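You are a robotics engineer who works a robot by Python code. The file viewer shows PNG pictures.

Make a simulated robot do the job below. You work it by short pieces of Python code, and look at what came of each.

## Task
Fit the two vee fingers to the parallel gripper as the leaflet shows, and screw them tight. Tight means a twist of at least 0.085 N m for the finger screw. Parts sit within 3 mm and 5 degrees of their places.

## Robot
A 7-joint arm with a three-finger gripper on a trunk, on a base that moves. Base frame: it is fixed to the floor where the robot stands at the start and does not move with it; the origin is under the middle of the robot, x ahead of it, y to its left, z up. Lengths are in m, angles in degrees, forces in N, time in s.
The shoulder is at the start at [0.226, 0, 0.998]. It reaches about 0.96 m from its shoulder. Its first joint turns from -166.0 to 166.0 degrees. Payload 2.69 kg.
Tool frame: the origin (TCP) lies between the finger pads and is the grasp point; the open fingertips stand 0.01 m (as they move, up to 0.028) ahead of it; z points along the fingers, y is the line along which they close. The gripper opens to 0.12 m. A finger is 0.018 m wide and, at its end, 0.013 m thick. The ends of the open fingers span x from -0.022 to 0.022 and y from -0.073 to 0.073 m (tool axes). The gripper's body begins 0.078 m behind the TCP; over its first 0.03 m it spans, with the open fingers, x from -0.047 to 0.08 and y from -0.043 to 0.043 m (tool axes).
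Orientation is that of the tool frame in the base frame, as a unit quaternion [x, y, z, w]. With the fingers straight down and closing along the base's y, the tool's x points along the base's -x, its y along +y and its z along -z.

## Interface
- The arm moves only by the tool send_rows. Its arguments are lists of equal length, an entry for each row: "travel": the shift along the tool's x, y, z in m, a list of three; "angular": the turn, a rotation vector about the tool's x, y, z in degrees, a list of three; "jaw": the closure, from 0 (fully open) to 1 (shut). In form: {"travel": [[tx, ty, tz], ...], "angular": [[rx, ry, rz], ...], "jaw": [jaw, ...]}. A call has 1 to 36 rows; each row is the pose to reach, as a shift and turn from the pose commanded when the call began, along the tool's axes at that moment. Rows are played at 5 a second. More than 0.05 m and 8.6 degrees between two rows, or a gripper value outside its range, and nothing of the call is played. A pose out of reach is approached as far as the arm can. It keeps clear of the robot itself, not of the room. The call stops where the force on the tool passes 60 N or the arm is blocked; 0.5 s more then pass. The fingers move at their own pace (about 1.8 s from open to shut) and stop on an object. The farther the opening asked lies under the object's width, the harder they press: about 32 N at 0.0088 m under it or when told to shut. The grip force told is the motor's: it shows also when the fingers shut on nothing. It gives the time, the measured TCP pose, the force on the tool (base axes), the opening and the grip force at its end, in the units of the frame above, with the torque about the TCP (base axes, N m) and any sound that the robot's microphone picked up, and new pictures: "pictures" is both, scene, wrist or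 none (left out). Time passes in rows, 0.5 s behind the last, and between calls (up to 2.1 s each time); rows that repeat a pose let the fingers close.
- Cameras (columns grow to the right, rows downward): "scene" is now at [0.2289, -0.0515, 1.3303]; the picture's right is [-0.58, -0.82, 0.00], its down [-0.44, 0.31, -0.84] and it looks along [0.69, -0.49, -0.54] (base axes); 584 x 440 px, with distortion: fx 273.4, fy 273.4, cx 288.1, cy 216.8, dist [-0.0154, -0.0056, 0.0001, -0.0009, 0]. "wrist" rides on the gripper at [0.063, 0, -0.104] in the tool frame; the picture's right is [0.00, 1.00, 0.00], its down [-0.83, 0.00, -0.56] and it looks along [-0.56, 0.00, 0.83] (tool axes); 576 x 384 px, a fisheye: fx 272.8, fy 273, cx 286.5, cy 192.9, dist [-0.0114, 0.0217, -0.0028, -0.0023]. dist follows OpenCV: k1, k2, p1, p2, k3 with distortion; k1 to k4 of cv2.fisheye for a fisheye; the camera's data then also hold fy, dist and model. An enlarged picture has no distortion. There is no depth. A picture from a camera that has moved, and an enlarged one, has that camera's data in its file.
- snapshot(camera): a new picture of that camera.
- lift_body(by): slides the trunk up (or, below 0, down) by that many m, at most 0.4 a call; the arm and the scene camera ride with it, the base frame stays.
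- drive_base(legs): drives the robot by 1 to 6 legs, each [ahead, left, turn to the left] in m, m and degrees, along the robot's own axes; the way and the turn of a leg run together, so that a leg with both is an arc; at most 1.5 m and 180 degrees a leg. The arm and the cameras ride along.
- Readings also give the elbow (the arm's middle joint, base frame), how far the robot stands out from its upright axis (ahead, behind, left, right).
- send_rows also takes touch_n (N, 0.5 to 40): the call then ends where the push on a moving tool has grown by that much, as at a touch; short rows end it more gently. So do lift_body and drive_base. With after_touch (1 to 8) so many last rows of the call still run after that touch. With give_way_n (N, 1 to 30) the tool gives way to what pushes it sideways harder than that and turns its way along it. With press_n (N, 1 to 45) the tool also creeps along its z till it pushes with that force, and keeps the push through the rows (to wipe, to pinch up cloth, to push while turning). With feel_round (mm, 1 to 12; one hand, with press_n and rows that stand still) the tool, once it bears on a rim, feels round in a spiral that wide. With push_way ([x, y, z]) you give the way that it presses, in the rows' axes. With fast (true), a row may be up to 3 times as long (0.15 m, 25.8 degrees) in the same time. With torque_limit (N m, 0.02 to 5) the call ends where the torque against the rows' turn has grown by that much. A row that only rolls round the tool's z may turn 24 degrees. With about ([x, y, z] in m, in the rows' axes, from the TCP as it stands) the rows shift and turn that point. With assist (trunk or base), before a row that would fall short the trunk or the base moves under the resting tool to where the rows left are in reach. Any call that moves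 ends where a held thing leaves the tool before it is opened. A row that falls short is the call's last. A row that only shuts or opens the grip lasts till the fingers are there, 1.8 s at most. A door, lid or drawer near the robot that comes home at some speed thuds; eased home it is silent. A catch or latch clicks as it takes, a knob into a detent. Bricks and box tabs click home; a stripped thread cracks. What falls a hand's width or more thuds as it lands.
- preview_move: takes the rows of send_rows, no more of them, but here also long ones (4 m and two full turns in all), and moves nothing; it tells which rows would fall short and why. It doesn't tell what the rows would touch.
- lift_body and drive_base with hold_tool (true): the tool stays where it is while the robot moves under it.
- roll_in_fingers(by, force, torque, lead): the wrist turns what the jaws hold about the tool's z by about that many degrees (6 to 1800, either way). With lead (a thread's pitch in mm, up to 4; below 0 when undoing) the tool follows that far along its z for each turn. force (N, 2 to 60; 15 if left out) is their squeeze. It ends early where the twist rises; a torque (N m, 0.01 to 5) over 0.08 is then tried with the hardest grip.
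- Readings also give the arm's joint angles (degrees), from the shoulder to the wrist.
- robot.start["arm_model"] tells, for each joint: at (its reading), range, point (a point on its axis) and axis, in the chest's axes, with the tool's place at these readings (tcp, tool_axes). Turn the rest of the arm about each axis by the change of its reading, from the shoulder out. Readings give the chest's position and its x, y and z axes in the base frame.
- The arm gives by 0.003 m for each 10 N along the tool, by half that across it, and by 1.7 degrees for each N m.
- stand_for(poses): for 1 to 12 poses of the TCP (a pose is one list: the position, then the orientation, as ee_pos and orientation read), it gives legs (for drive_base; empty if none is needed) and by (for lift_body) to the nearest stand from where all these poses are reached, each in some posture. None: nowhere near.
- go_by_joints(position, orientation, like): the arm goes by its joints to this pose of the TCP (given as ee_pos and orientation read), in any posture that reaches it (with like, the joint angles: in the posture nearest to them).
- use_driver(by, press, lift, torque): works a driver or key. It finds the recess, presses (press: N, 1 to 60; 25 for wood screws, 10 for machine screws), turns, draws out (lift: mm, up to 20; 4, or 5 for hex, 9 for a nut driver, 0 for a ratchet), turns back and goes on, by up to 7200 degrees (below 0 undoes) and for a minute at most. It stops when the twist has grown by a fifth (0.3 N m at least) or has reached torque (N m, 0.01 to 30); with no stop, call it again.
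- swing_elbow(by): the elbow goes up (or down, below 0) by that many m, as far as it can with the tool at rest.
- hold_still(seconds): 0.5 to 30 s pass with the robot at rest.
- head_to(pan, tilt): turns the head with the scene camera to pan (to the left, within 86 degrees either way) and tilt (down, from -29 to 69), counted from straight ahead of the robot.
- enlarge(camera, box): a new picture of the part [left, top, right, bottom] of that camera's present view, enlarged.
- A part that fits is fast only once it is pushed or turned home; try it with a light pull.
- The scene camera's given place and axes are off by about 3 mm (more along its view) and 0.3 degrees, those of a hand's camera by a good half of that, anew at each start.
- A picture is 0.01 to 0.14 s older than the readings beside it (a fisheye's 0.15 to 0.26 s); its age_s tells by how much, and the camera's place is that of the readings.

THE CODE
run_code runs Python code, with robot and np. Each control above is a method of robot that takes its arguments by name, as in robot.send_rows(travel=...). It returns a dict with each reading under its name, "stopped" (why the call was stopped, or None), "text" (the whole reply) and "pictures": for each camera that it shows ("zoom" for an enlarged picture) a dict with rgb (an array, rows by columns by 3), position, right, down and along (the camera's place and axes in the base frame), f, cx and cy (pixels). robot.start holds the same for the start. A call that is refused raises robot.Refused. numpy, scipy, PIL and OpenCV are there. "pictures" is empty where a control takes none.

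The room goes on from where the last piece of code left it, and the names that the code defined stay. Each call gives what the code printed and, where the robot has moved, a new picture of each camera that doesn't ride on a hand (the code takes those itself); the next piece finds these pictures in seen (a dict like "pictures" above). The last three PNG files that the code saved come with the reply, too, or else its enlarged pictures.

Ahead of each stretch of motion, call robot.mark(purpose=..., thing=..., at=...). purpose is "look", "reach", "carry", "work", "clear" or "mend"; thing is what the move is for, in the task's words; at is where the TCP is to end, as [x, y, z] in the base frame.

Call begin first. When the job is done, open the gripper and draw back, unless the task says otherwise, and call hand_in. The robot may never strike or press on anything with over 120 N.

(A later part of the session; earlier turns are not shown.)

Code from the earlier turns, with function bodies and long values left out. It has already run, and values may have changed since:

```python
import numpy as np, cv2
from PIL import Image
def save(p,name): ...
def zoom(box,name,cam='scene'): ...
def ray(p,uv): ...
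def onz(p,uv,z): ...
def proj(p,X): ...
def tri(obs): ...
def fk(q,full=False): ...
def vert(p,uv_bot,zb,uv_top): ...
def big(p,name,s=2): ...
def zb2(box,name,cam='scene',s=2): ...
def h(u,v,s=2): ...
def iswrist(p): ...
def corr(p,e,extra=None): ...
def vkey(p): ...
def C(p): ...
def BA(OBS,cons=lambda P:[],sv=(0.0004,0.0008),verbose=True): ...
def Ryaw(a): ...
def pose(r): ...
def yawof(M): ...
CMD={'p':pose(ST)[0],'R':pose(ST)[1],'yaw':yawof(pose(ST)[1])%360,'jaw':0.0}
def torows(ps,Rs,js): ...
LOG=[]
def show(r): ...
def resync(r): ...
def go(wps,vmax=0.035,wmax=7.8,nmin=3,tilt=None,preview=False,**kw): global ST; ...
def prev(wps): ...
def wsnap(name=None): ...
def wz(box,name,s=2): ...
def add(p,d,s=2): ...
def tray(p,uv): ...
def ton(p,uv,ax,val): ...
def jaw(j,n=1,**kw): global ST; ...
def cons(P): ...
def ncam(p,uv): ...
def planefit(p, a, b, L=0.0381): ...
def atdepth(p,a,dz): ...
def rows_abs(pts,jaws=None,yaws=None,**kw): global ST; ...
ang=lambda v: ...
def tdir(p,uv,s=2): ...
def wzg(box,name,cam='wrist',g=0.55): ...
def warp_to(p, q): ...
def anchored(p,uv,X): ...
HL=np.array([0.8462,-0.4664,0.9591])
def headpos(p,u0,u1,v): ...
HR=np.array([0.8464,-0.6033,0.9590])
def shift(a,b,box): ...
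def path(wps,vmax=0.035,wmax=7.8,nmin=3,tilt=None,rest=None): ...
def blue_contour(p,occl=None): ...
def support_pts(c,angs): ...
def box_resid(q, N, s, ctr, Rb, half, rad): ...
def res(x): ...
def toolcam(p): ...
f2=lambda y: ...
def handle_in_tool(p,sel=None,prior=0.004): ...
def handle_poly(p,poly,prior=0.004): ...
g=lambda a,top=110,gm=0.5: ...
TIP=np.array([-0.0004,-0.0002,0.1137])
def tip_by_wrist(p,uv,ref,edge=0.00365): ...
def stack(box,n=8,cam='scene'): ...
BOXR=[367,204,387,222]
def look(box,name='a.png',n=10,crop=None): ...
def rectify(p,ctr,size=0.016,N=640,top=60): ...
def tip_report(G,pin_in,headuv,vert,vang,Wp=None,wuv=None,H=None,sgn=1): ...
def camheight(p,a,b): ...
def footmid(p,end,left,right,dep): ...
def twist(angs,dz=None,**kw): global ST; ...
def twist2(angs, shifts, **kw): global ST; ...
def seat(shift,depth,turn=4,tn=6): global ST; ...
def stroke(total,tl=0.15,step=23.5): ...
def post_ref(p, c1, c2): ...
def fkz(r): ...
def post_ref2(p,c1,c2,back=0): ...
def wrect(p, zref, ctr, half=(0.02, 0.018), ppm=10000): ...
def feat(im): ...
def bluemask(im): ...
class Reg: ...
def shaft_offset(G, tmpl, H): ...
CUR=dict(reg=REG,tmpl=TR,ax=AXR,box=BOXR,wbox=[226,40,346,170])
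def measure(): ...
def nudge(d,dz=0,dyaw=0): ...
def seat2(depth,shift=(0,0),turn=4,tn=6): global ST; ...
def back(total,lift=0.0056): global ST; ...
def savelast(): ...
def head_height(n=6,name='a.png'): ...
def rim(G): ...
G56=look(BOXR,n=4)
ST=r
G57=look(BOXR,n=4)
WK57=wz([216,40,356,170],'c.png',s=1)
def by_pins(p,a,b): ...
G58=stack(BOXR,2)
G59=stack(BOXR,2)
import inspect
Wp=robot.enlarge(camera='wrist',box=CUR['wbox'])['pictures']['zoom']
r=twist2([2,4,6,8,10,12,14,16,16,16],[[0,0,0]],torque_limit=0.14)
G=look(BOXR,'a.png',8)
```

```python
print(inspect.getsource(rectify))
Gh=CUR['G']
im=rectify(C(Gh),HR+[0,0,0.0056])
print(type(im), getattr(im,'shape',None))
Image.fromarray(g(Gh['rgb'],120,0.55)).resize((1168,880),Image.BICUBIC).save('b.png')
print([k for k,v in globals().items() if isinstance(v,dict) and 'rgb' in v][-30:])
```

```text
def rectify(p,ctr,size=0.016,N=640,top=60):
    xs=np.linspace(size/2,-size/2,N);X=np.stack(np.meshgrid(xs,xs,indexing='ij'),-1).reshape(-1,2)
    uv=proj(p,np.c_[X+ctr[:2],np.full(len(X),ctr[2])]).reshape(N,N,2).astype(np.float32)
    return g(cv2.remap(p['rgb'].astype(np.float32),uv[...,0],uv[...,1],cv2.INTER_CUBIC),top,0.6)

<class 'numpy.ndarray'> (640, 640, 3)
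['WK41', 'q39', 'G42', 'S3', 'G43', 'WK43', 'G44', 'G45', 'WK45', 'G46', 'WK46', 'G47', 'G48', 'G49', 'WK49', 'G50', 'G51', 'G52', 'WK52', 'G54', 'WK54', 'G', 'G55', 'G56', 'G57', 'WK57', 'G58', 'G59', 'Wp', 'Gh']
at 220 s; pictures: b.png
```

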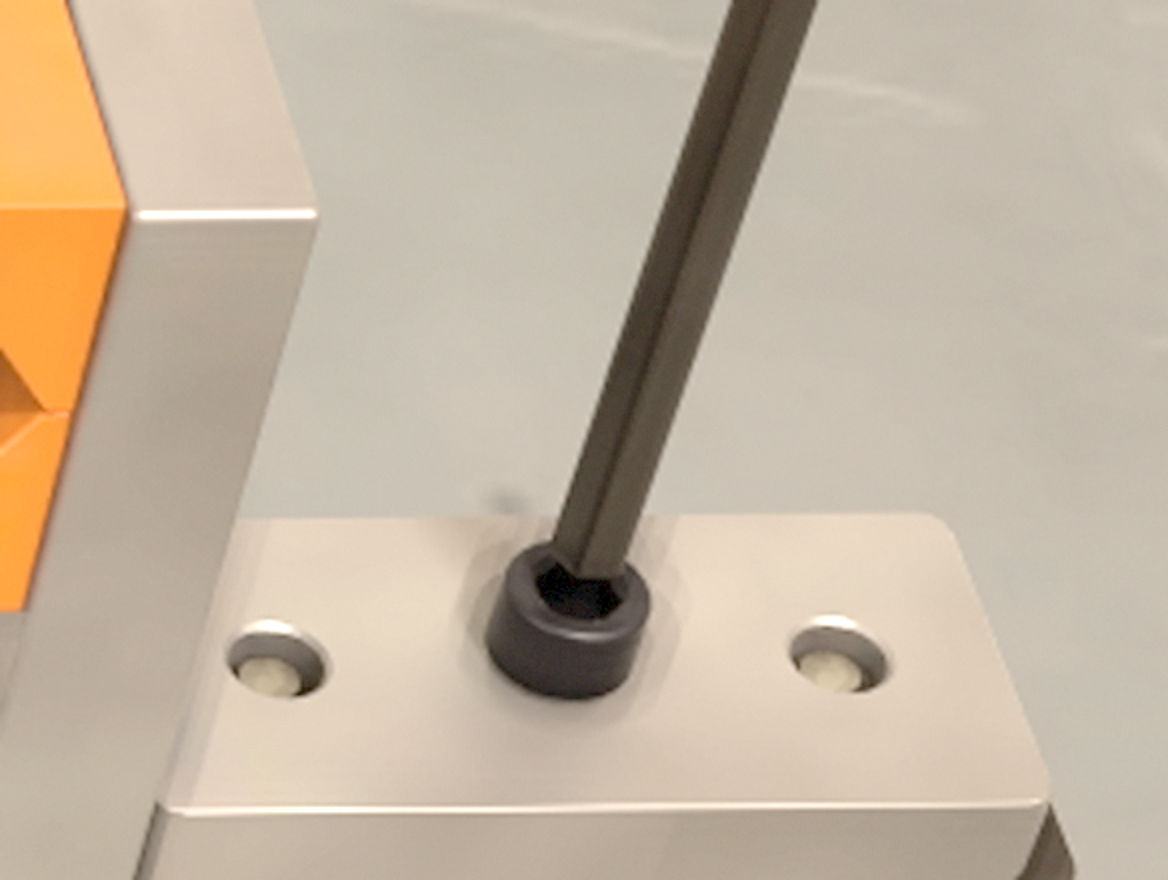

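```python
ims=[rectify(C(G_),HR+[0,0,0.0054]) for G_ in (G57,G58,G59)]
Image.fromarray(np.hstack(ims)).save('b.png')
print([ (G_.get('_st') or {}).get('time_s') for G_ in (G56,G57,G58,G59)])
```

```text
[None, None, None, None]
at 220 s; pictures: b.png
```

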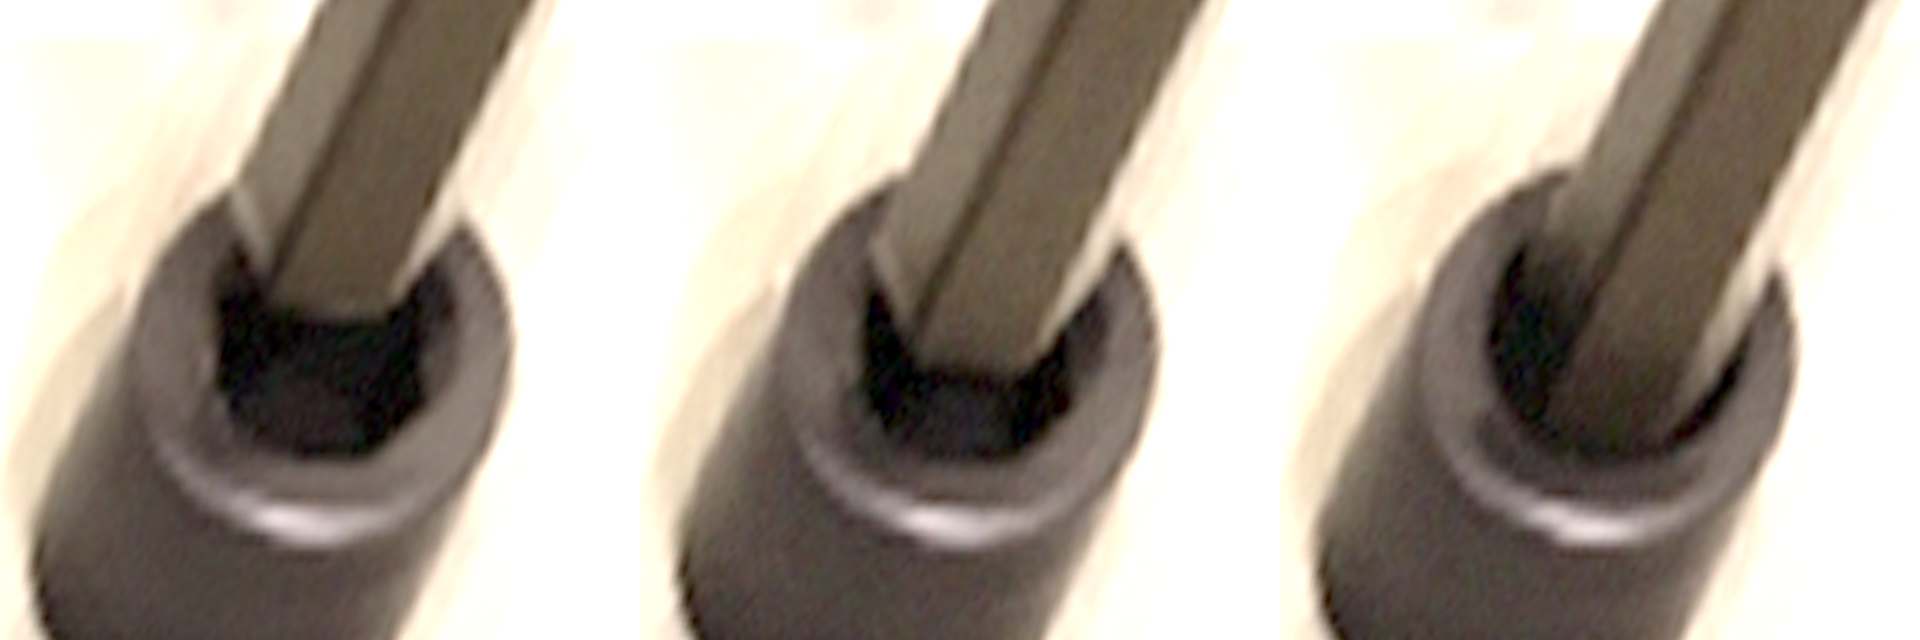

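```python
robot.mark(purpose='mend',thing='right finger screw',at=[0.8454,-0.6021,1.0761])
r=twist2([-5,-10,-15,-19,-22,-24,-24.5,-24.5],[[0.0005,0,0],[0.001,0,0],[0.0013,0,0]])
p_,M_=pose(r);print('tip',p_+M_@TIP)
G=look(BOXR,'a.png',4)
```

```text
t 221.6 pos [ 0.8456 -0.6019  1.0763] yaw 176.91 z-axis [-0.0019  0.0041 -1.    ] F [-1.1, -1.0, 1.8] M [-0.01, 0.16, 0.0] open 0.0161 grip 32.2 q [-34.9, 117.6, 68.7, 101.1, 57.9, 103.3, 106.8] stopped None
joints allow a turn about the tool's z of: [70.0, -280.0]
fk z 1.0763 yaw cmd 177.0
tip [ 0.8458 -0.6017  0.9626]
at 222 s; pictures: scene, a.png
```

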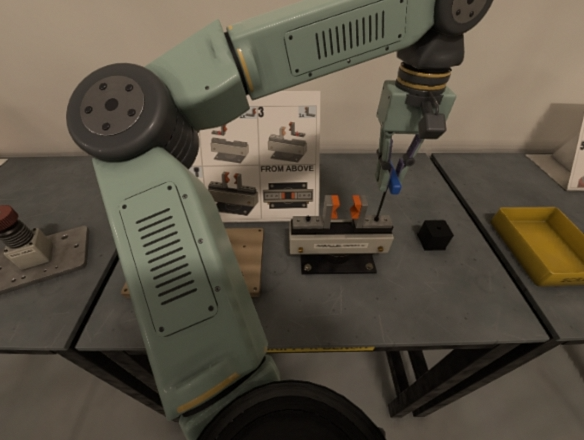

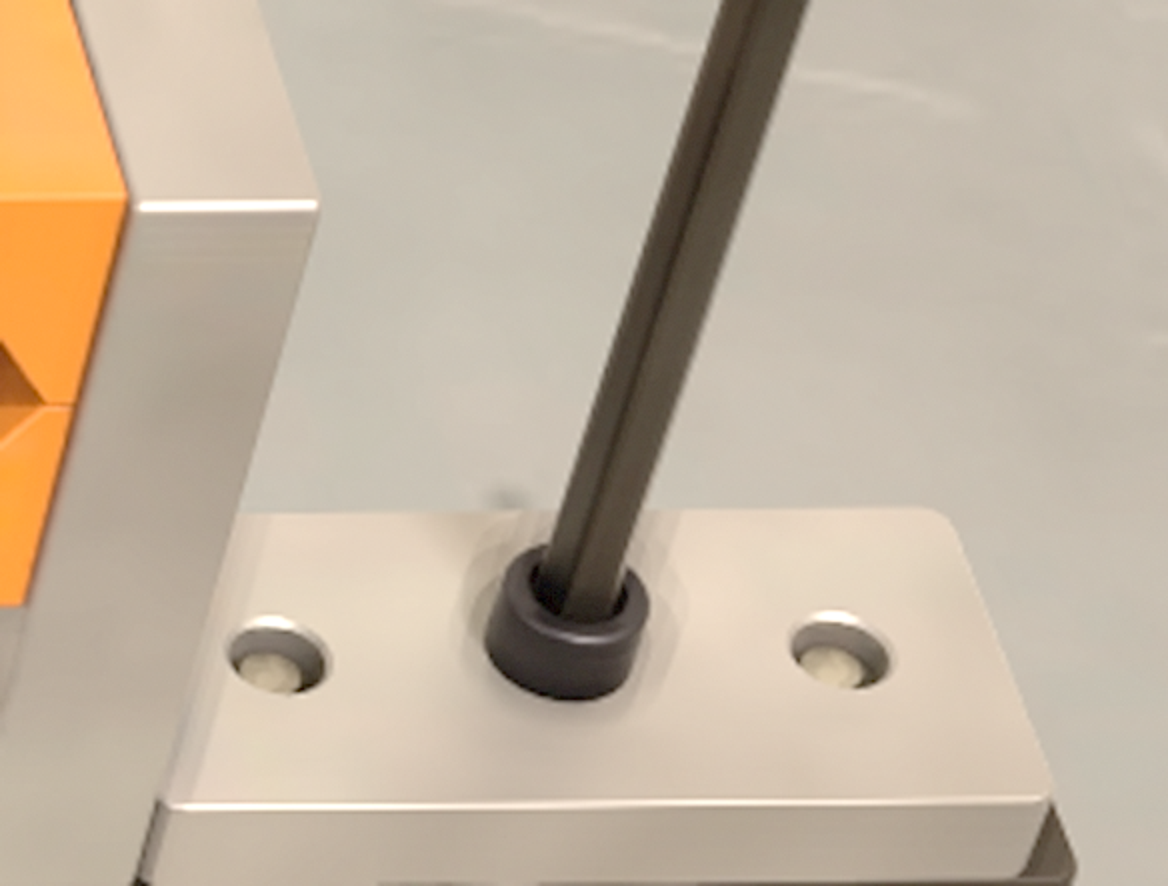

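```python
robot.mark(purpose='work',thing='right finger screw',at=[0.845,-0.6023,1.0755])
r=twist2([3,6,9,12,14,16,18,20,22,24,26,26,26],[[-0.0002,-0.0001,-0.0004],[-0.0004,-0.0002,-0.0007]],torque_limit=0.15)
print(r['text'])
```

```text
t 224.6 pos [ 0.8452 -0.6022  1.0763] yaw 160.77 z-axis [ 0.0033  0.0076 -1.    ] F [-0.8, 0.9, -0.1] M [0.0, 0.02, 0.03] open 0.0161 grip 32.1 q [-33.5, 114.8, 66.7, 101.2, 60.2, 106.1, 121.3] stopped stopped in row 7: the torque grew by the amount asked; the commanded pose is now the measured one
joints allow a turn about the tool's z of: [50.0, -290.0]
stopped in row 7: the torque grew by the amount asked; the commanded pose is now the measured one
fk z 1.0764 yaw cmd 160.8
time_s: 224.6
ee_pos: [0.8452, -0.6022, 1.0763]
orientation: [0.167, 0.986, 0.004, 0.001]
ft_force: [-0.8, 0.9, -0.1]
moment: [0.0, 0.02, 0.03]
opening: 0.0161
grip_force: 32.1
joint angles: [-33.5, 114.8, 66.7, 101.2, 60.2, 106.1, 121.3]
elbow: [0.744, -0.2772, 1.1969]
joints allow a turn about the tool's z of: [50.0, -290.0]
trunk travel left (down, up): [-0.611, 0.003]
robot x, y, heading: [0.2297, -0.42, -1.0]
stands out: [0.667, 0.306, 0.306, 0.306]
chest position: [0.355, -0.4207, 1.0337]
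chest axes: [[0.9999, -0.0155, 0.0], [0.0155, 0.9999, -0.0001], [0.0, 0.0001, 1.0]]
head pan, tilt: [-0.1, 44.9]
stopped in row 7: the torque grew by the amount asked; the commanded pose is now the measured one
at 225 s; pictures: scene
```

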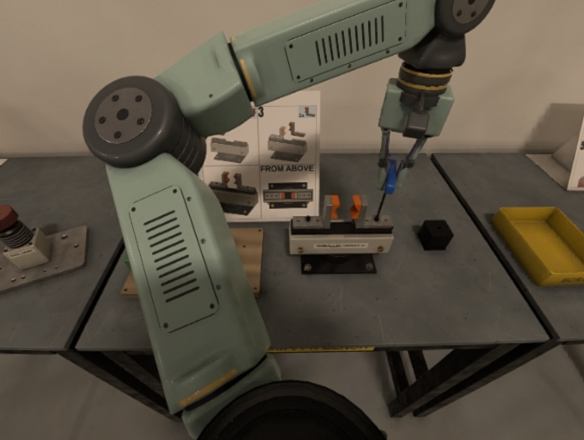

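```python
resync(ST);print(CMD)
BOXL=[298,205,318,223]
GL0=look(BOXL,'a.png',10)
Image.fromarray(rectify(C(GL0),HL+[0,0,0.0103])).save('b.png')
```

```text
{'p': array([ 0.8452, -0.6022,  1.0763]), 'R': array([[-0.9442,  0.3293,  0.0033],
       [ 0.3293,  0.9442,  0.0076],
       [-0.0006,  0.0082, -1.    ]]), 'yaw': np.float64(160.77379848847403), 'jaw': np.float64(1.0)}
at 225 s; pictures: a.png, b.png
```

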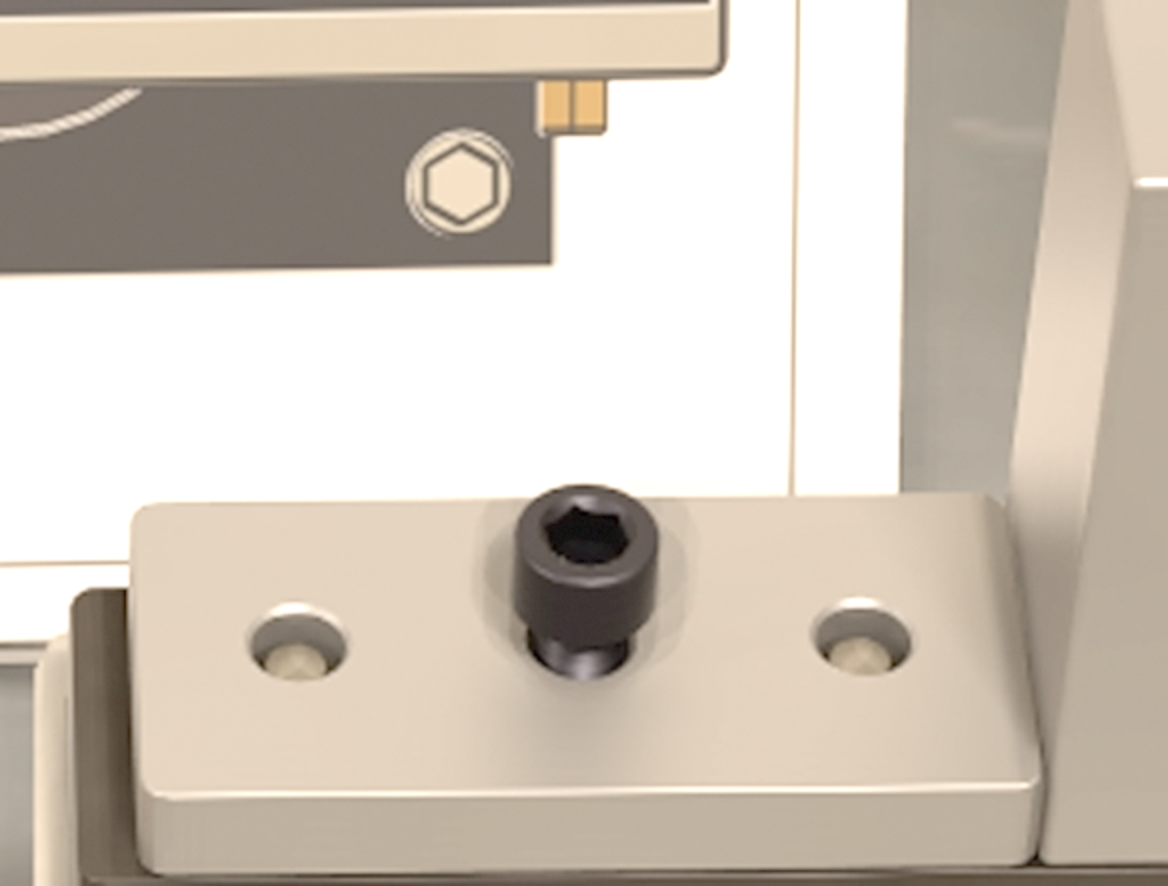

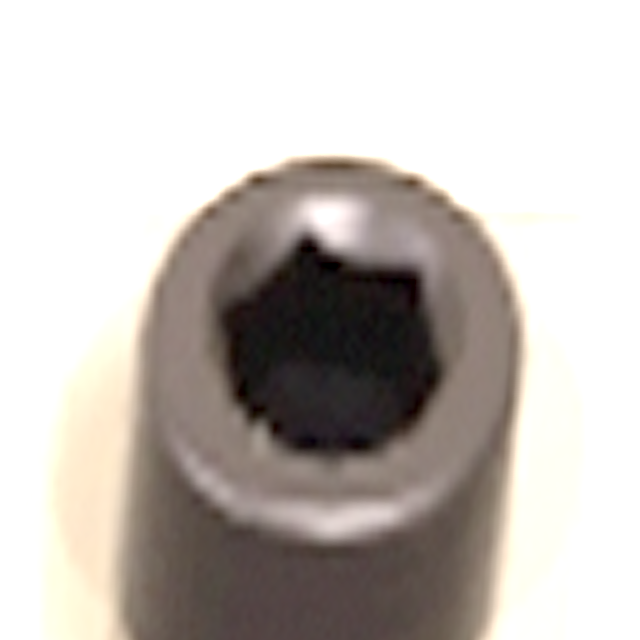

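```python
TL=(GL0,(395,290,470,350),(861.5,637),HL+[0,-0.01905,0])
qs,e=anchored(GL0,TL[2],TL[3]);print('anchor shift',e)
print('outer pin',(onz(qs,h(297.5,642),HL[2])-HL)*1e3)
o,d=ray(qs,h(586.5,536.5));head=o+d*(HL[0]-o[0])/d[0];print('head',(head-HL)*1e3)
def rimL(G):
    T,box,uv0,X0=TL;gr=lambda p:np.asarray(p['rgb'],np.float32).mean(-1)
    x0,y0,x1,y1=box;rs=cv2.matchTemplate(gr(G),gr(T)[y0:y1,x0:x1],cv2.TM_CCOEFF_NORMED);_,_,_,(bx,by)=cv2.minMaxLoc(rs)
    sub=lambda a,b,c:(a-c)/(2*(a-2*b+c));dx=bx-x0+sub(*rs[by,bx-1:bx+2]);dy=by-y0+sub(*rs[by-1:by+2,bx])
    qs,_=anchored(G,(uv0[0]+2*dx,uv0[1]+2*dy),X0);H=HL;e=qs['position']-H;e[2]=0;e/=np.linalg.norm(e)
    zs=np.linspace(0.0045,0.0125,161);uv=proj(qs,H+e*0.0046+np.outer(zs,[0,0,1]))
    a=cv2.remap(gr(G),uv[None,:,0].astype(np.float32),uv[None,:,1].astype(np.float32),cv2.INTER_CUBIC)[0]
    return zs[np.argmax(np.convolve(a,np.ones(5),'same'))]*1e3,qs
print('rim',rimL(GL0)[0])
prev([((0.845,-0.602,1.10),165,1),((0.845,-0.59,1.14),200,1),((0.845,-0.535,1.142),280,1),((0.846,-0.48,1.14),350,1),((0.846,-0.465,1.088),403.5,1),((0.846,-0.465,1.08),445,1)])
prev([((0.845,-0.602,1.09),165,1),((0.80,-0.59,1.10),200,1),((0.79,-0.535,1.10),280,1),((0.80,-0.48,1.10),350,1),((0.846,-0.465,1.088),403.5,1),((0.846,-0.465,1.08),445,1)])
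```

```text
anchor shift [0.2488 0.3777 0.179 ]
outer pin [ 0.1572 19.003   0.    ]
head [0.     0.0267 9.9117]
rim 10.3
every row is in reach
every row is in reach
at 225 s; pictures: scene
```

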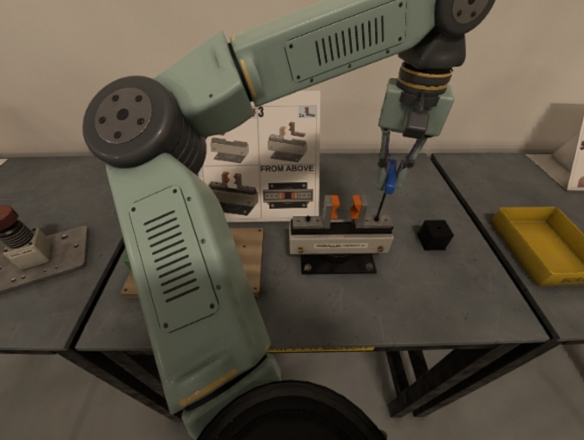

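```python
wps=[((0.8453,-0.6022,1.083),165,1),((0.8453,-0.6005,1.118),192,1),((0.8455,-0.578,1.142),222,1),((0.846,-0.492,1.142),282,1),((0.8463,-0.4675,1.120),313,1),((0.8463,-0.4654,1.0872),343.5,1)]
Q=go(wps,preview=True)
tipz=Q[:,2]-0.1137;m=(Q[:,1]>-0.580)&(Q[:,1]<-0.489);print('least tip height over posts',tipz[m].min()-1.013);print(np.round(Q[:5],4))
robot.mark(purpose='carry',thing='hex key to the left finger screw',at=[0.8463,-0.4654,1.0872])
r=go(wps)
p_,M_=pose(r);print('tip',p_+M_@TIP,fkz(r))
G60=look(BOXL,'a.png',8)
WK60=robot.enlarge(camera='wrist',box=[226,40,346,170])['pictures']['zoom'];WK60['_w']=True;WK60['_st']=ST
Image.fromarray(g(WK60['rgb'],120,0.6)).resize((1152,1152),Image.BICUBIC).save('b.png')
```

```text
28 rows
every row is in reach
least tip height over posts 0.01528575988527714
[[  0.8453  -0.6022   1.0804 163.3117   1.    ]
 [  0.8453  -0.6022   1.0879 168.3874   1.    ]
 [  0.8453  -0.6019   1.0987 176.001    1.    ]
 [  0.8453  -0.6013   1.1086 183.6146   1.    ]
 [  0.8453  -0.6006   1.1172 191.2282   1.    ]]
t 230.2 pos [ 0.8465 -0.4663  1.0874] yaw -16.80 z-axis [ 0. -0. -1.] F [-0.2, -0.1, -0.3] M [-0.02, 0.01, -0.05] open 0.0161 grip 31.7 q [-58.3, 119.3, 64.5, 106.4, 53.8, 102.9, -43.2] stopped None
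mean force: [0.17, -0.02, -0.36]
joints allow a turn about the tool's z of: [220.0, -130.0]
cmd [ 0.8463 -0.4654  1.0872] err mm [ 0.2 -0.9  0.2]
tip [ 0.8462 -0.466   0.9737] 1.0869945934127017
at 230 s; pictures: scene, a.png, b.png
```

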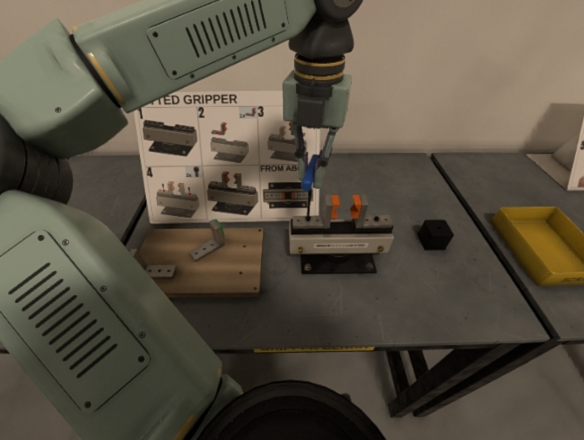

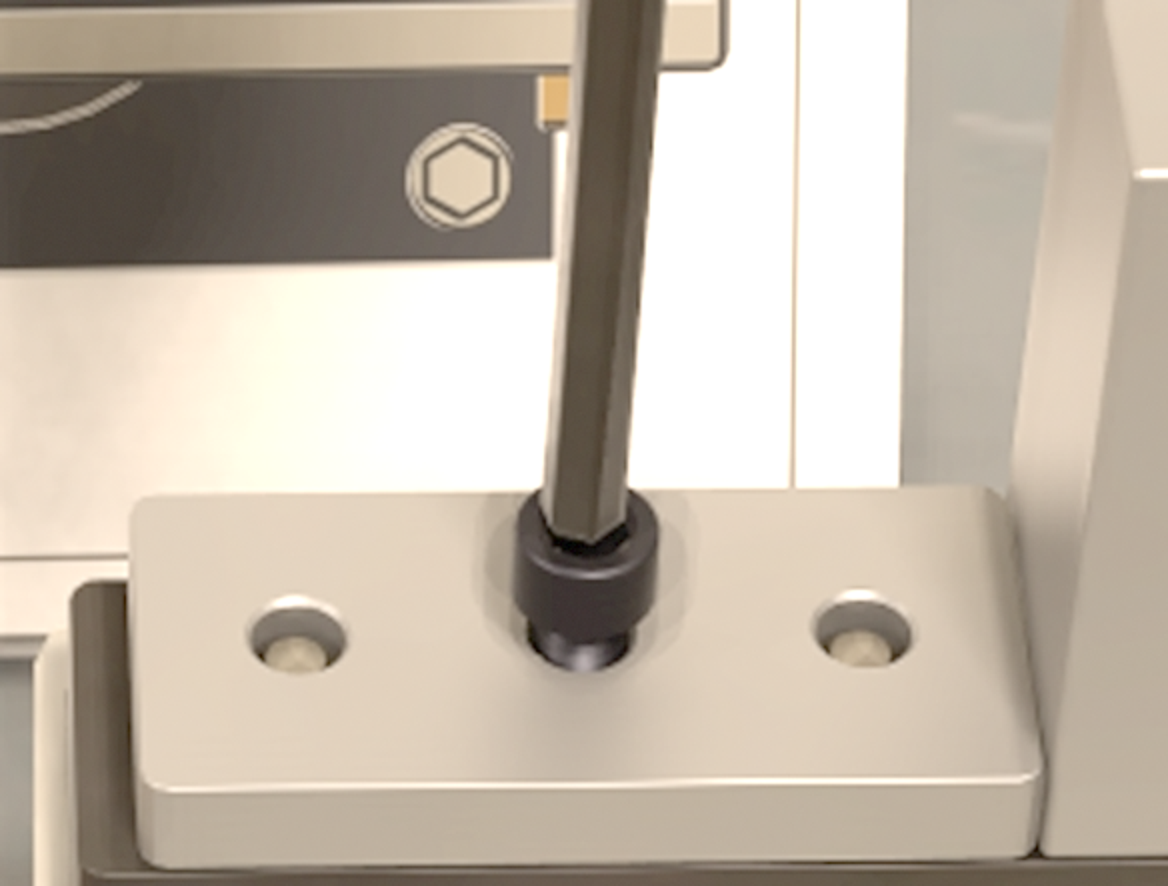

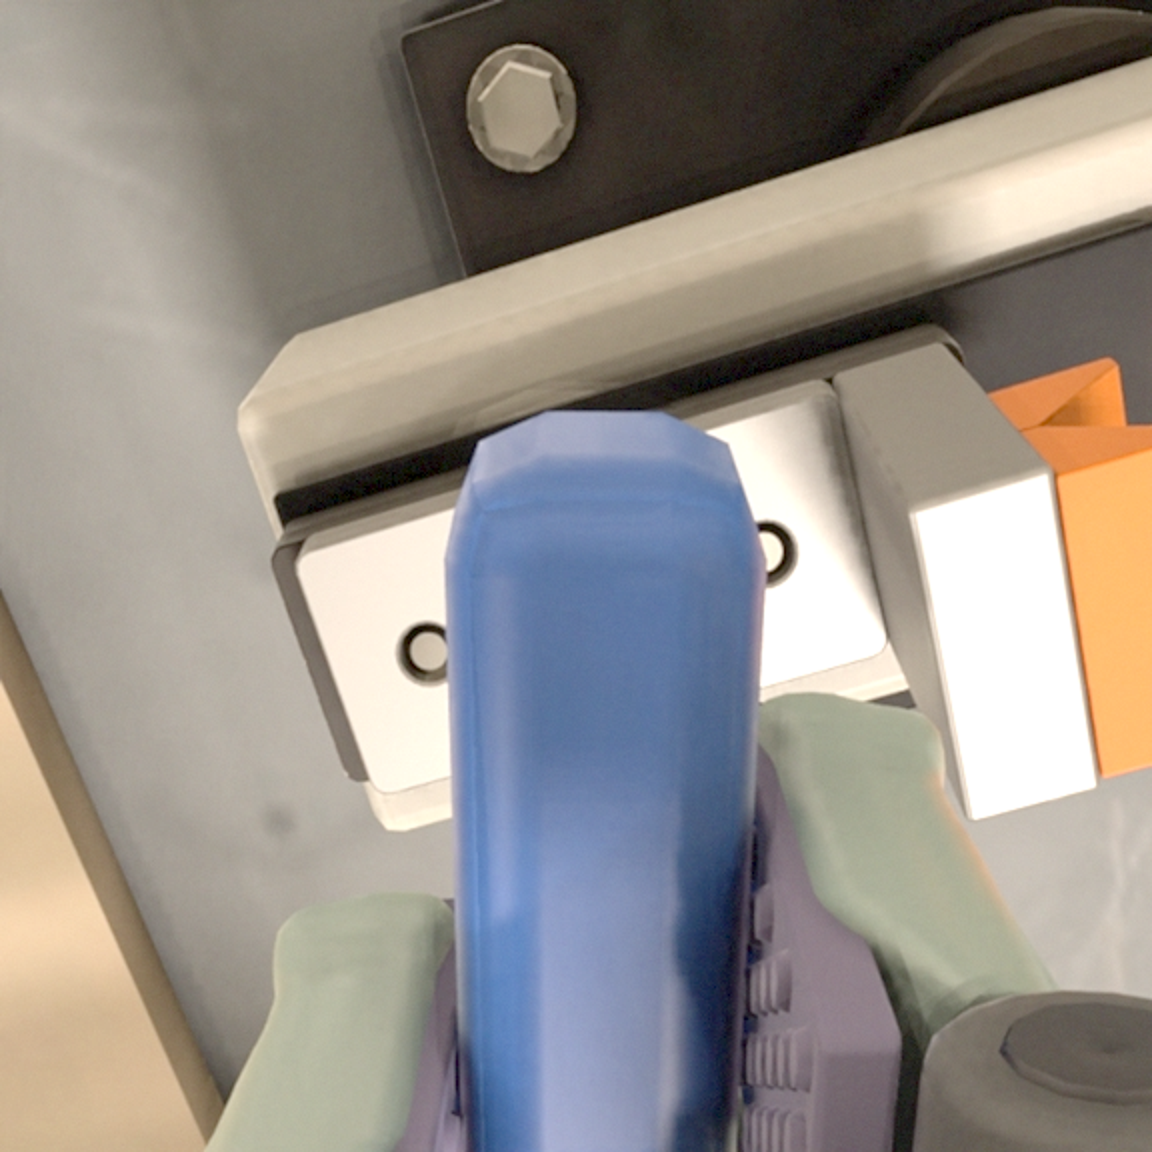

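```python
print(by_pins(WK60,h(429,653.5),h(766,553.5)))
qs,head=tip_report(G60,(862,629.5),(586.5,529),(591.5,541),193.2,H=HL,sgn=-1)
print(shaft_offset(G60,TL,HL)[:2])
# compare: right screw, key in the countersink
Wp['_w']=True;Wp['_st']=LOG[-5];print(LOG[-5]['time_s']);print(by_pins(Wp,(205.5,338.5),(383,302.5)))
Image.fromarray(rectify(C(G60),HL+[0,0,0.0103],top=110)).save('b.png')
```

```text
(array([-2.5718,  1.5745, 13.9226]), np.float64(0.23062263767347477), np.float64(0.23089492482668483))
head [0.     0.037  9.8934]
-0.001 scene: tip - head [-1.      0.7083  2.6393]
0 scene: tip - head [0.     0.5874 1.6338]
0.001 scene: tip - head [1.     0.4666 0.6283]
(np.float64(-0.00031115278354900734), array([-0.119 , -0.9929]))
217.8
(array([ 1.4585, -0.2152,  4.4836]), np.float64(0.22069907606603764), np.float64(0.22209676630920738))
at 230 s; pictures: b.png
```

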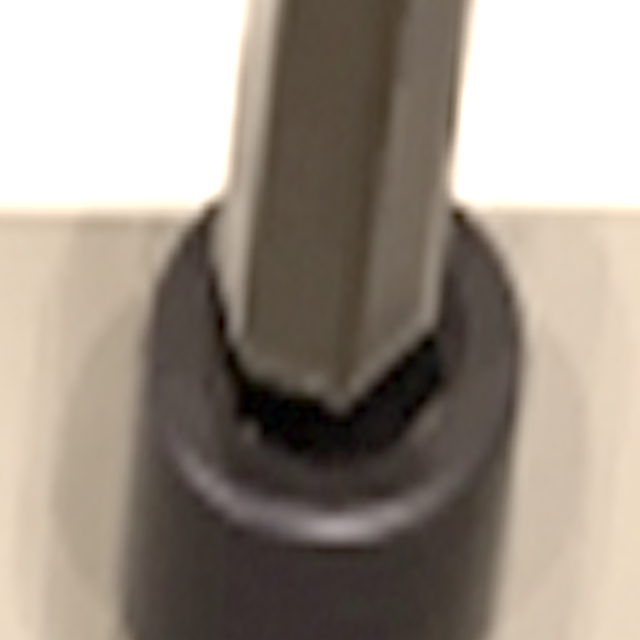

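```python
robot.mark(purpose='work',thing='left finger screw',at=[0.8473,-0.4661,1.081])
z0=fkz(ST)
r=seat2(0.0064,(0.0010,-0.0006),turn=2)
p_,M_=pose(r);print('tip',p_+M_@TIP,'sank',(z0-fkz(r))*1e3)
G61=look(BOXL,'a.png',4)
```

```text
t 232.1 pos [ 0.8476 -0.4654  1.0838] yaw -18.17 z-axis [ 0.001  -0.0062 -1.    ] F [0.1, 0.0, 0.4] M [0.01, 0.0, 0.01] open 0.0161 grip 31.7 q [-58.2, 118.6, 64.5, 106.7, 54.4, 102.6, -41.9] stopped stopped in row 7: the force on the tool changed by as much as was asked; the commanded pose now lies on the row's line, as far along as the tool got
joints allow a turn about the tool's z of: [220.0, -130.0]
stopped in row 7: the force on the tool changed by as much as was asked; the commanded pose now lies on the row's line, as far along as the tool got
z 1.0836 yaw cmd 341.8
tip [ 0.8474 -0.4658  0.9701] sank 3.425208930403434
at 232 s; pictures: scene, a.png
```

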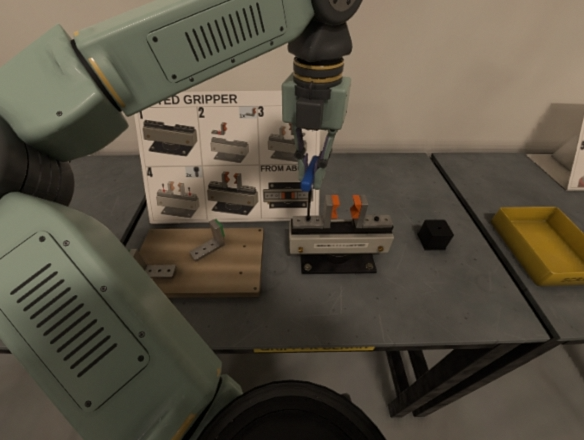

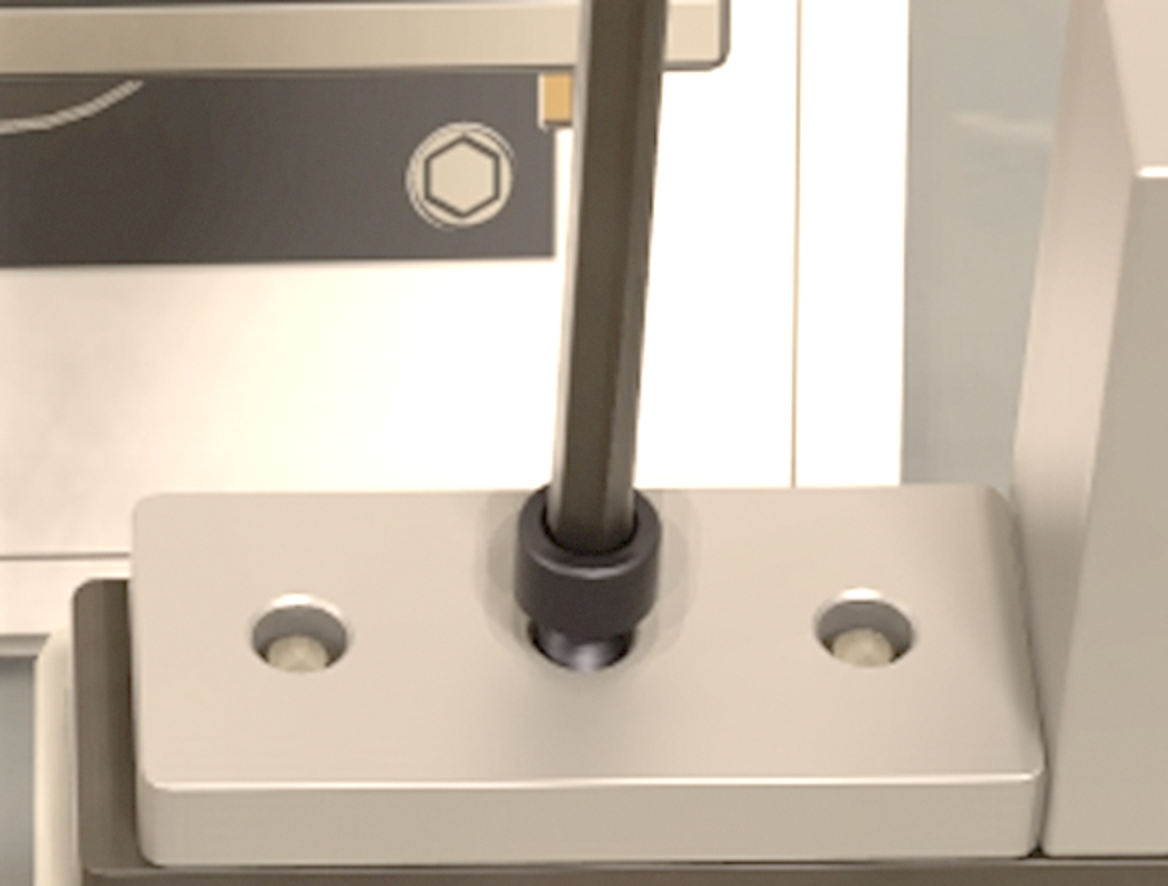

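```python
G61=stack(BOXL,8)
WK61=robot.enlarge(camera='wrist',box=[226,40,346,170])['pictures']['zoom'];WK61['_w']=True;WK61['_st']=ST
Image.fromarray(g(WK61['rgb'],120,0.6)).resize((1152,1152),Image.BICUBIC).save('b.png')
Image.fromarray(np.hstack([rectify(C(G_),HL+[0,0,0.0103],top=80) for G_ in (GL0,G60,G61)])).save('a.png')
print(shaft_offset(G61,TL,HL)[:2],CMD)
```

```text
(np.float64(-2.8089462570458996e-05), array([-0.1193, -0.9929])) {'p': array([ 0.8473, -0.466 ,  1.0836]), 'R': array([[ 0.9501, -0.3119,  0.    ],
       [-0.3119, -0.9501,  0.    ],
       [ 0.    ,  0.    , -1.    ]]), 'yaw': np.float64(341.8289623910442), 'jaw': np.float64(1.0)}
at 232 s; pictures: b.png, a.png
```

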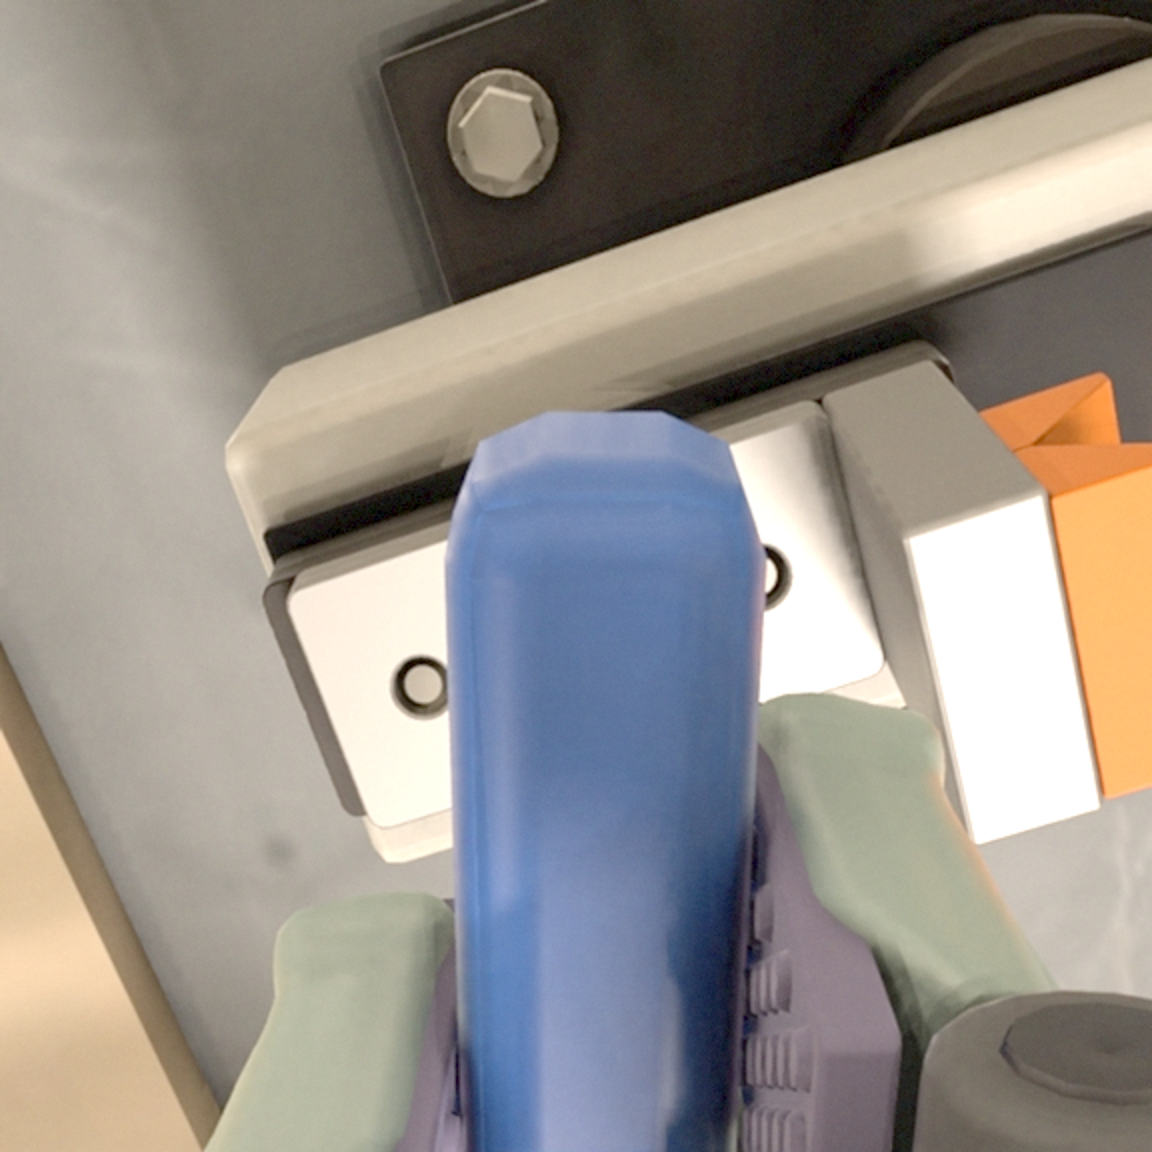

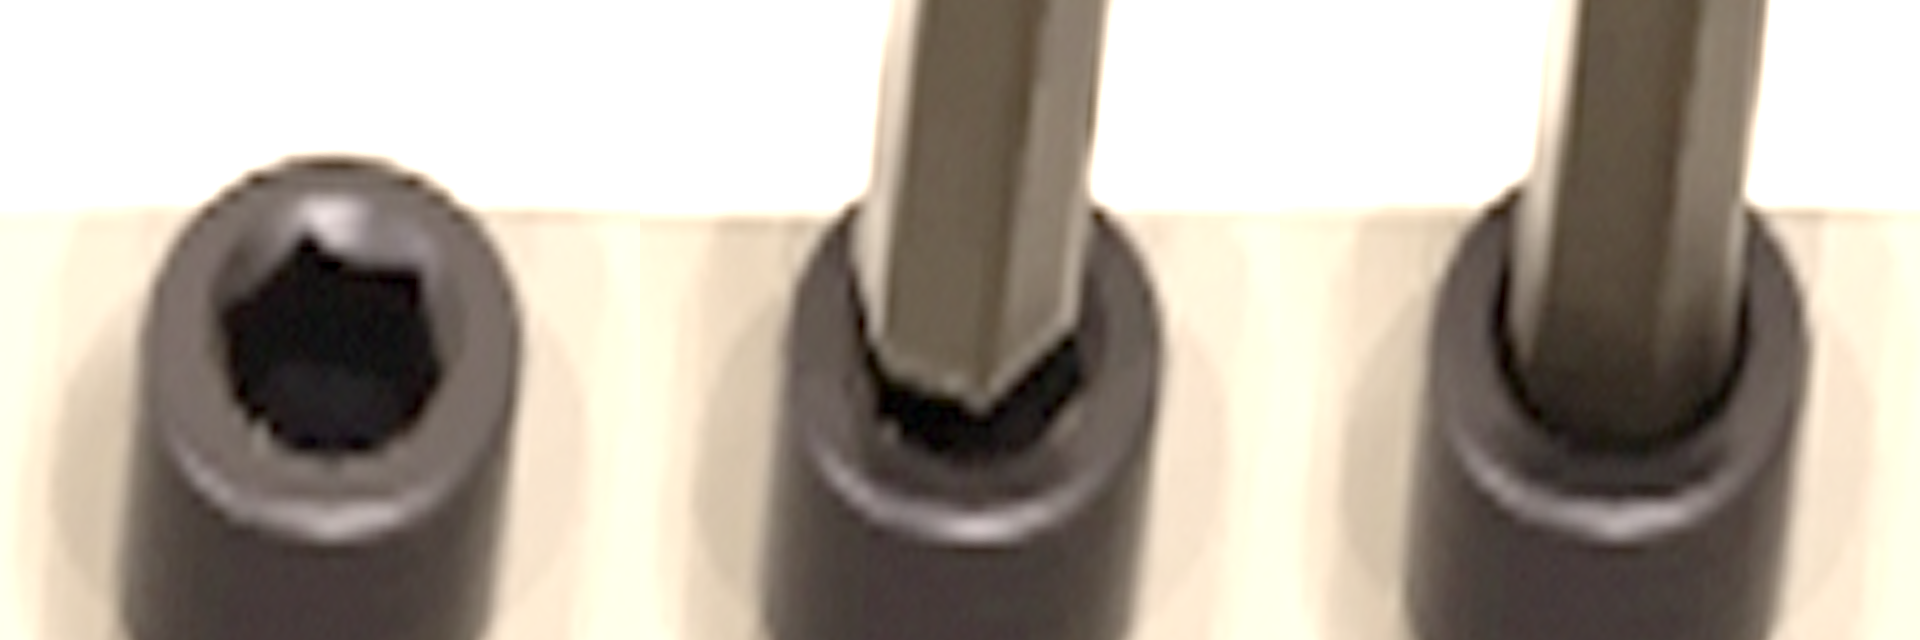

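```python
print(by_pins(WK61,h(423,686.5),h(760,577)))
Image.fromarray(np.hstack([rectify(C(G61),HL+[0,0,0.0103],top=35,size=0.01),rectify(C(G59),HR+[0,0,0.0056],top=35,size=0.01)])).save('a.png')
Image.fromarray(g(WK57['rgb'],120,0.6)).resize((1152,1152),Image.BICUBIC).save('b.png');print(WK57['_st']['time_s'])
```

```text
(array([-0.7995,  0.4343, 10.328 ]), np.float64(0.22720070084180558), np.float64(0.22837884472981462))
215.5
at 232 s; pictures: a.png, b.png
```

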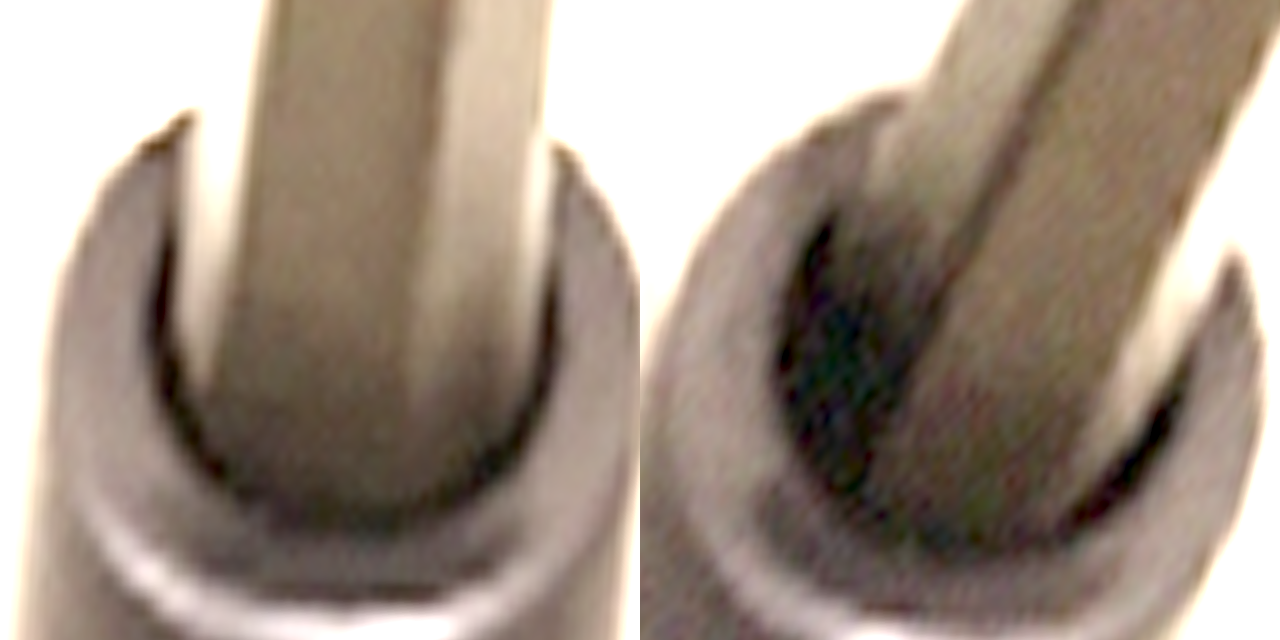

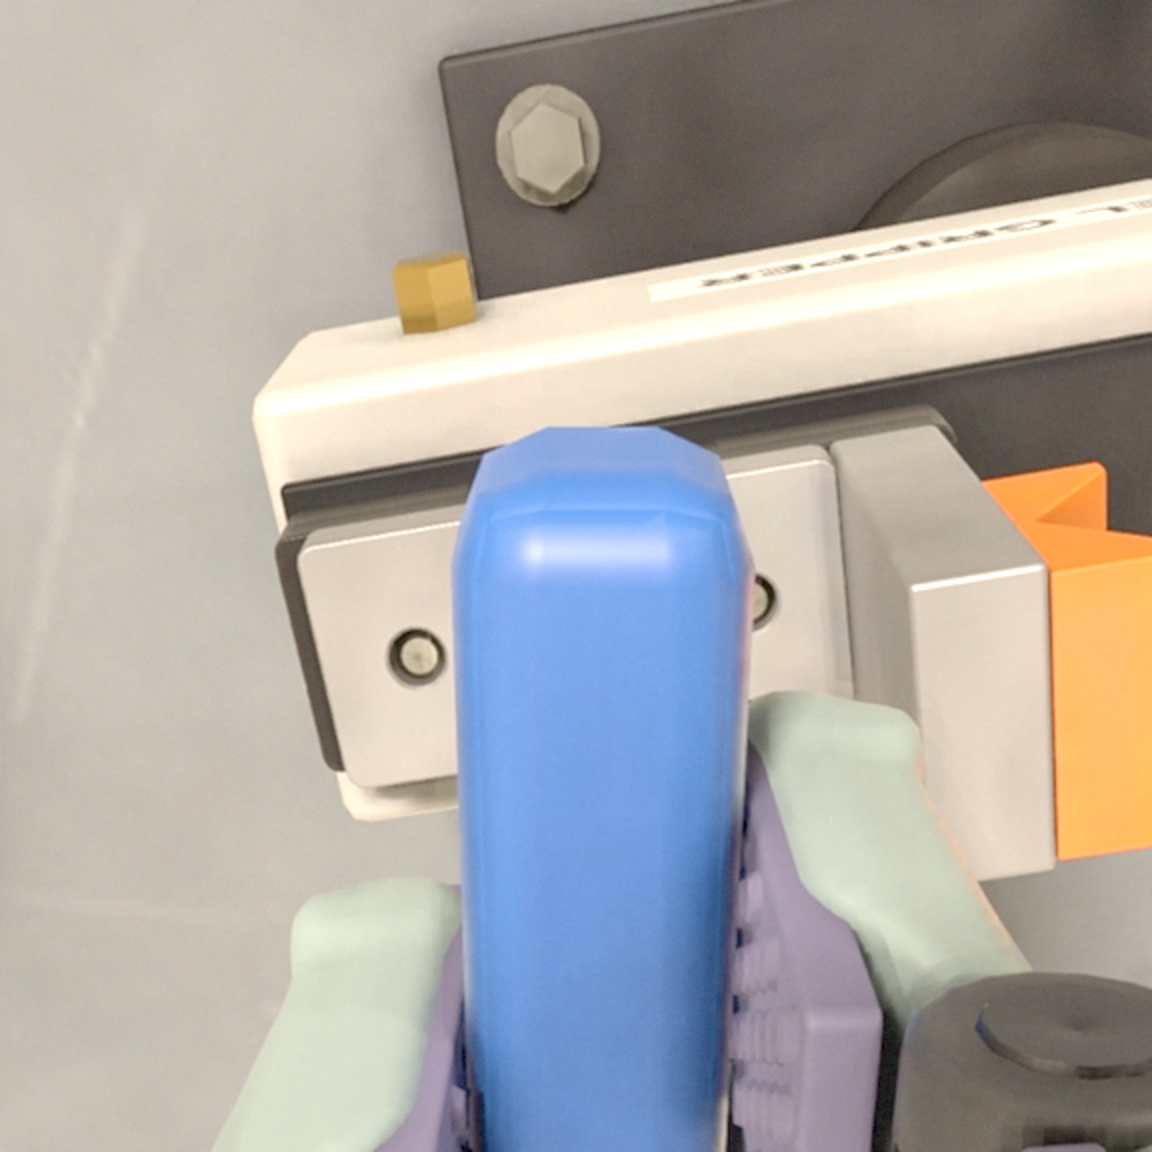

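```python
z0=fkz(ST)
r=twist2([-1,-3,-4,-2,1,4,6,6],[[-0.0003,0,-0.0005],[-0.0006,0,-0.0012],[-0.0007,0,-0.0019],[-0.0007,0,-0.0025],[-0.0007,0,-0.003]])
p_,M_=pose(r);print('tip',p_+M_@TIP,'sank',(z0-fkz(r))*1e3)
```

```text
t 234.0 pos [ 0.8458 -0.4666  1.0838] yaw -23.90 z-axis [ 0.0101 -0.0103 -0.9999] F [1.2, 0.2, 7.3] M [-0.06, -0.15, 0.01] open 0.0161 grip 32.0 q [-56.4, 114.4, 61.9, 107.3, 57.2, 105.9, -38.9] stopped None
joints allow a turn about the tool's z of: [210.0, -140.0]
fk z 1.0824 yaw cmd 335.8
tip [ 0.8467 -0.4674  0.9701] sank 0.4447461424210708
at 234 s; pictures: scene
```

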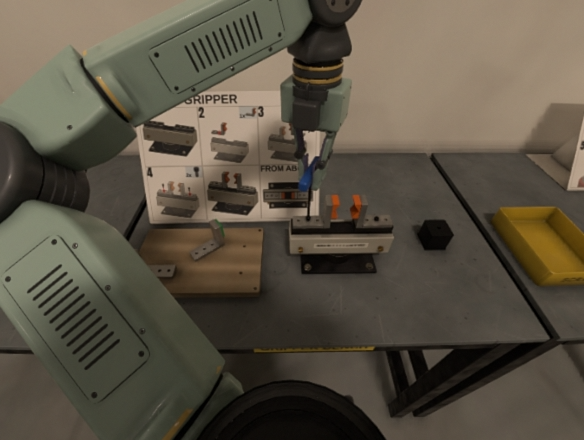

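```python
G62=stack(BOXL,10)
WK62=robot.enlarge(camera='wrist',box=[226,40,346,170])['pictures']['zoom'];WK62['_w']=True;WK62['_st']=ST
Image.fromarray(g(WK62['rgb'],120,0.6)).resize((1152,1152),Image.BICUBIC).save('b.png')
Image.fromarray(np.hstack([rectify(C(G_),HL+[0,0,0.0103],top=45,size=0.013) for G_ in (GL0,G61,G62)])).save('a.png')
print(shaft_offset(G62,TL,HL)[:2],rimL(G62)[0])
```

```text
(np.float64(-2.866492391769005e-05), array([-0.1191, -0.9929])) 10.149999999999999
at 234 s; pictures: b.png, a.png
```

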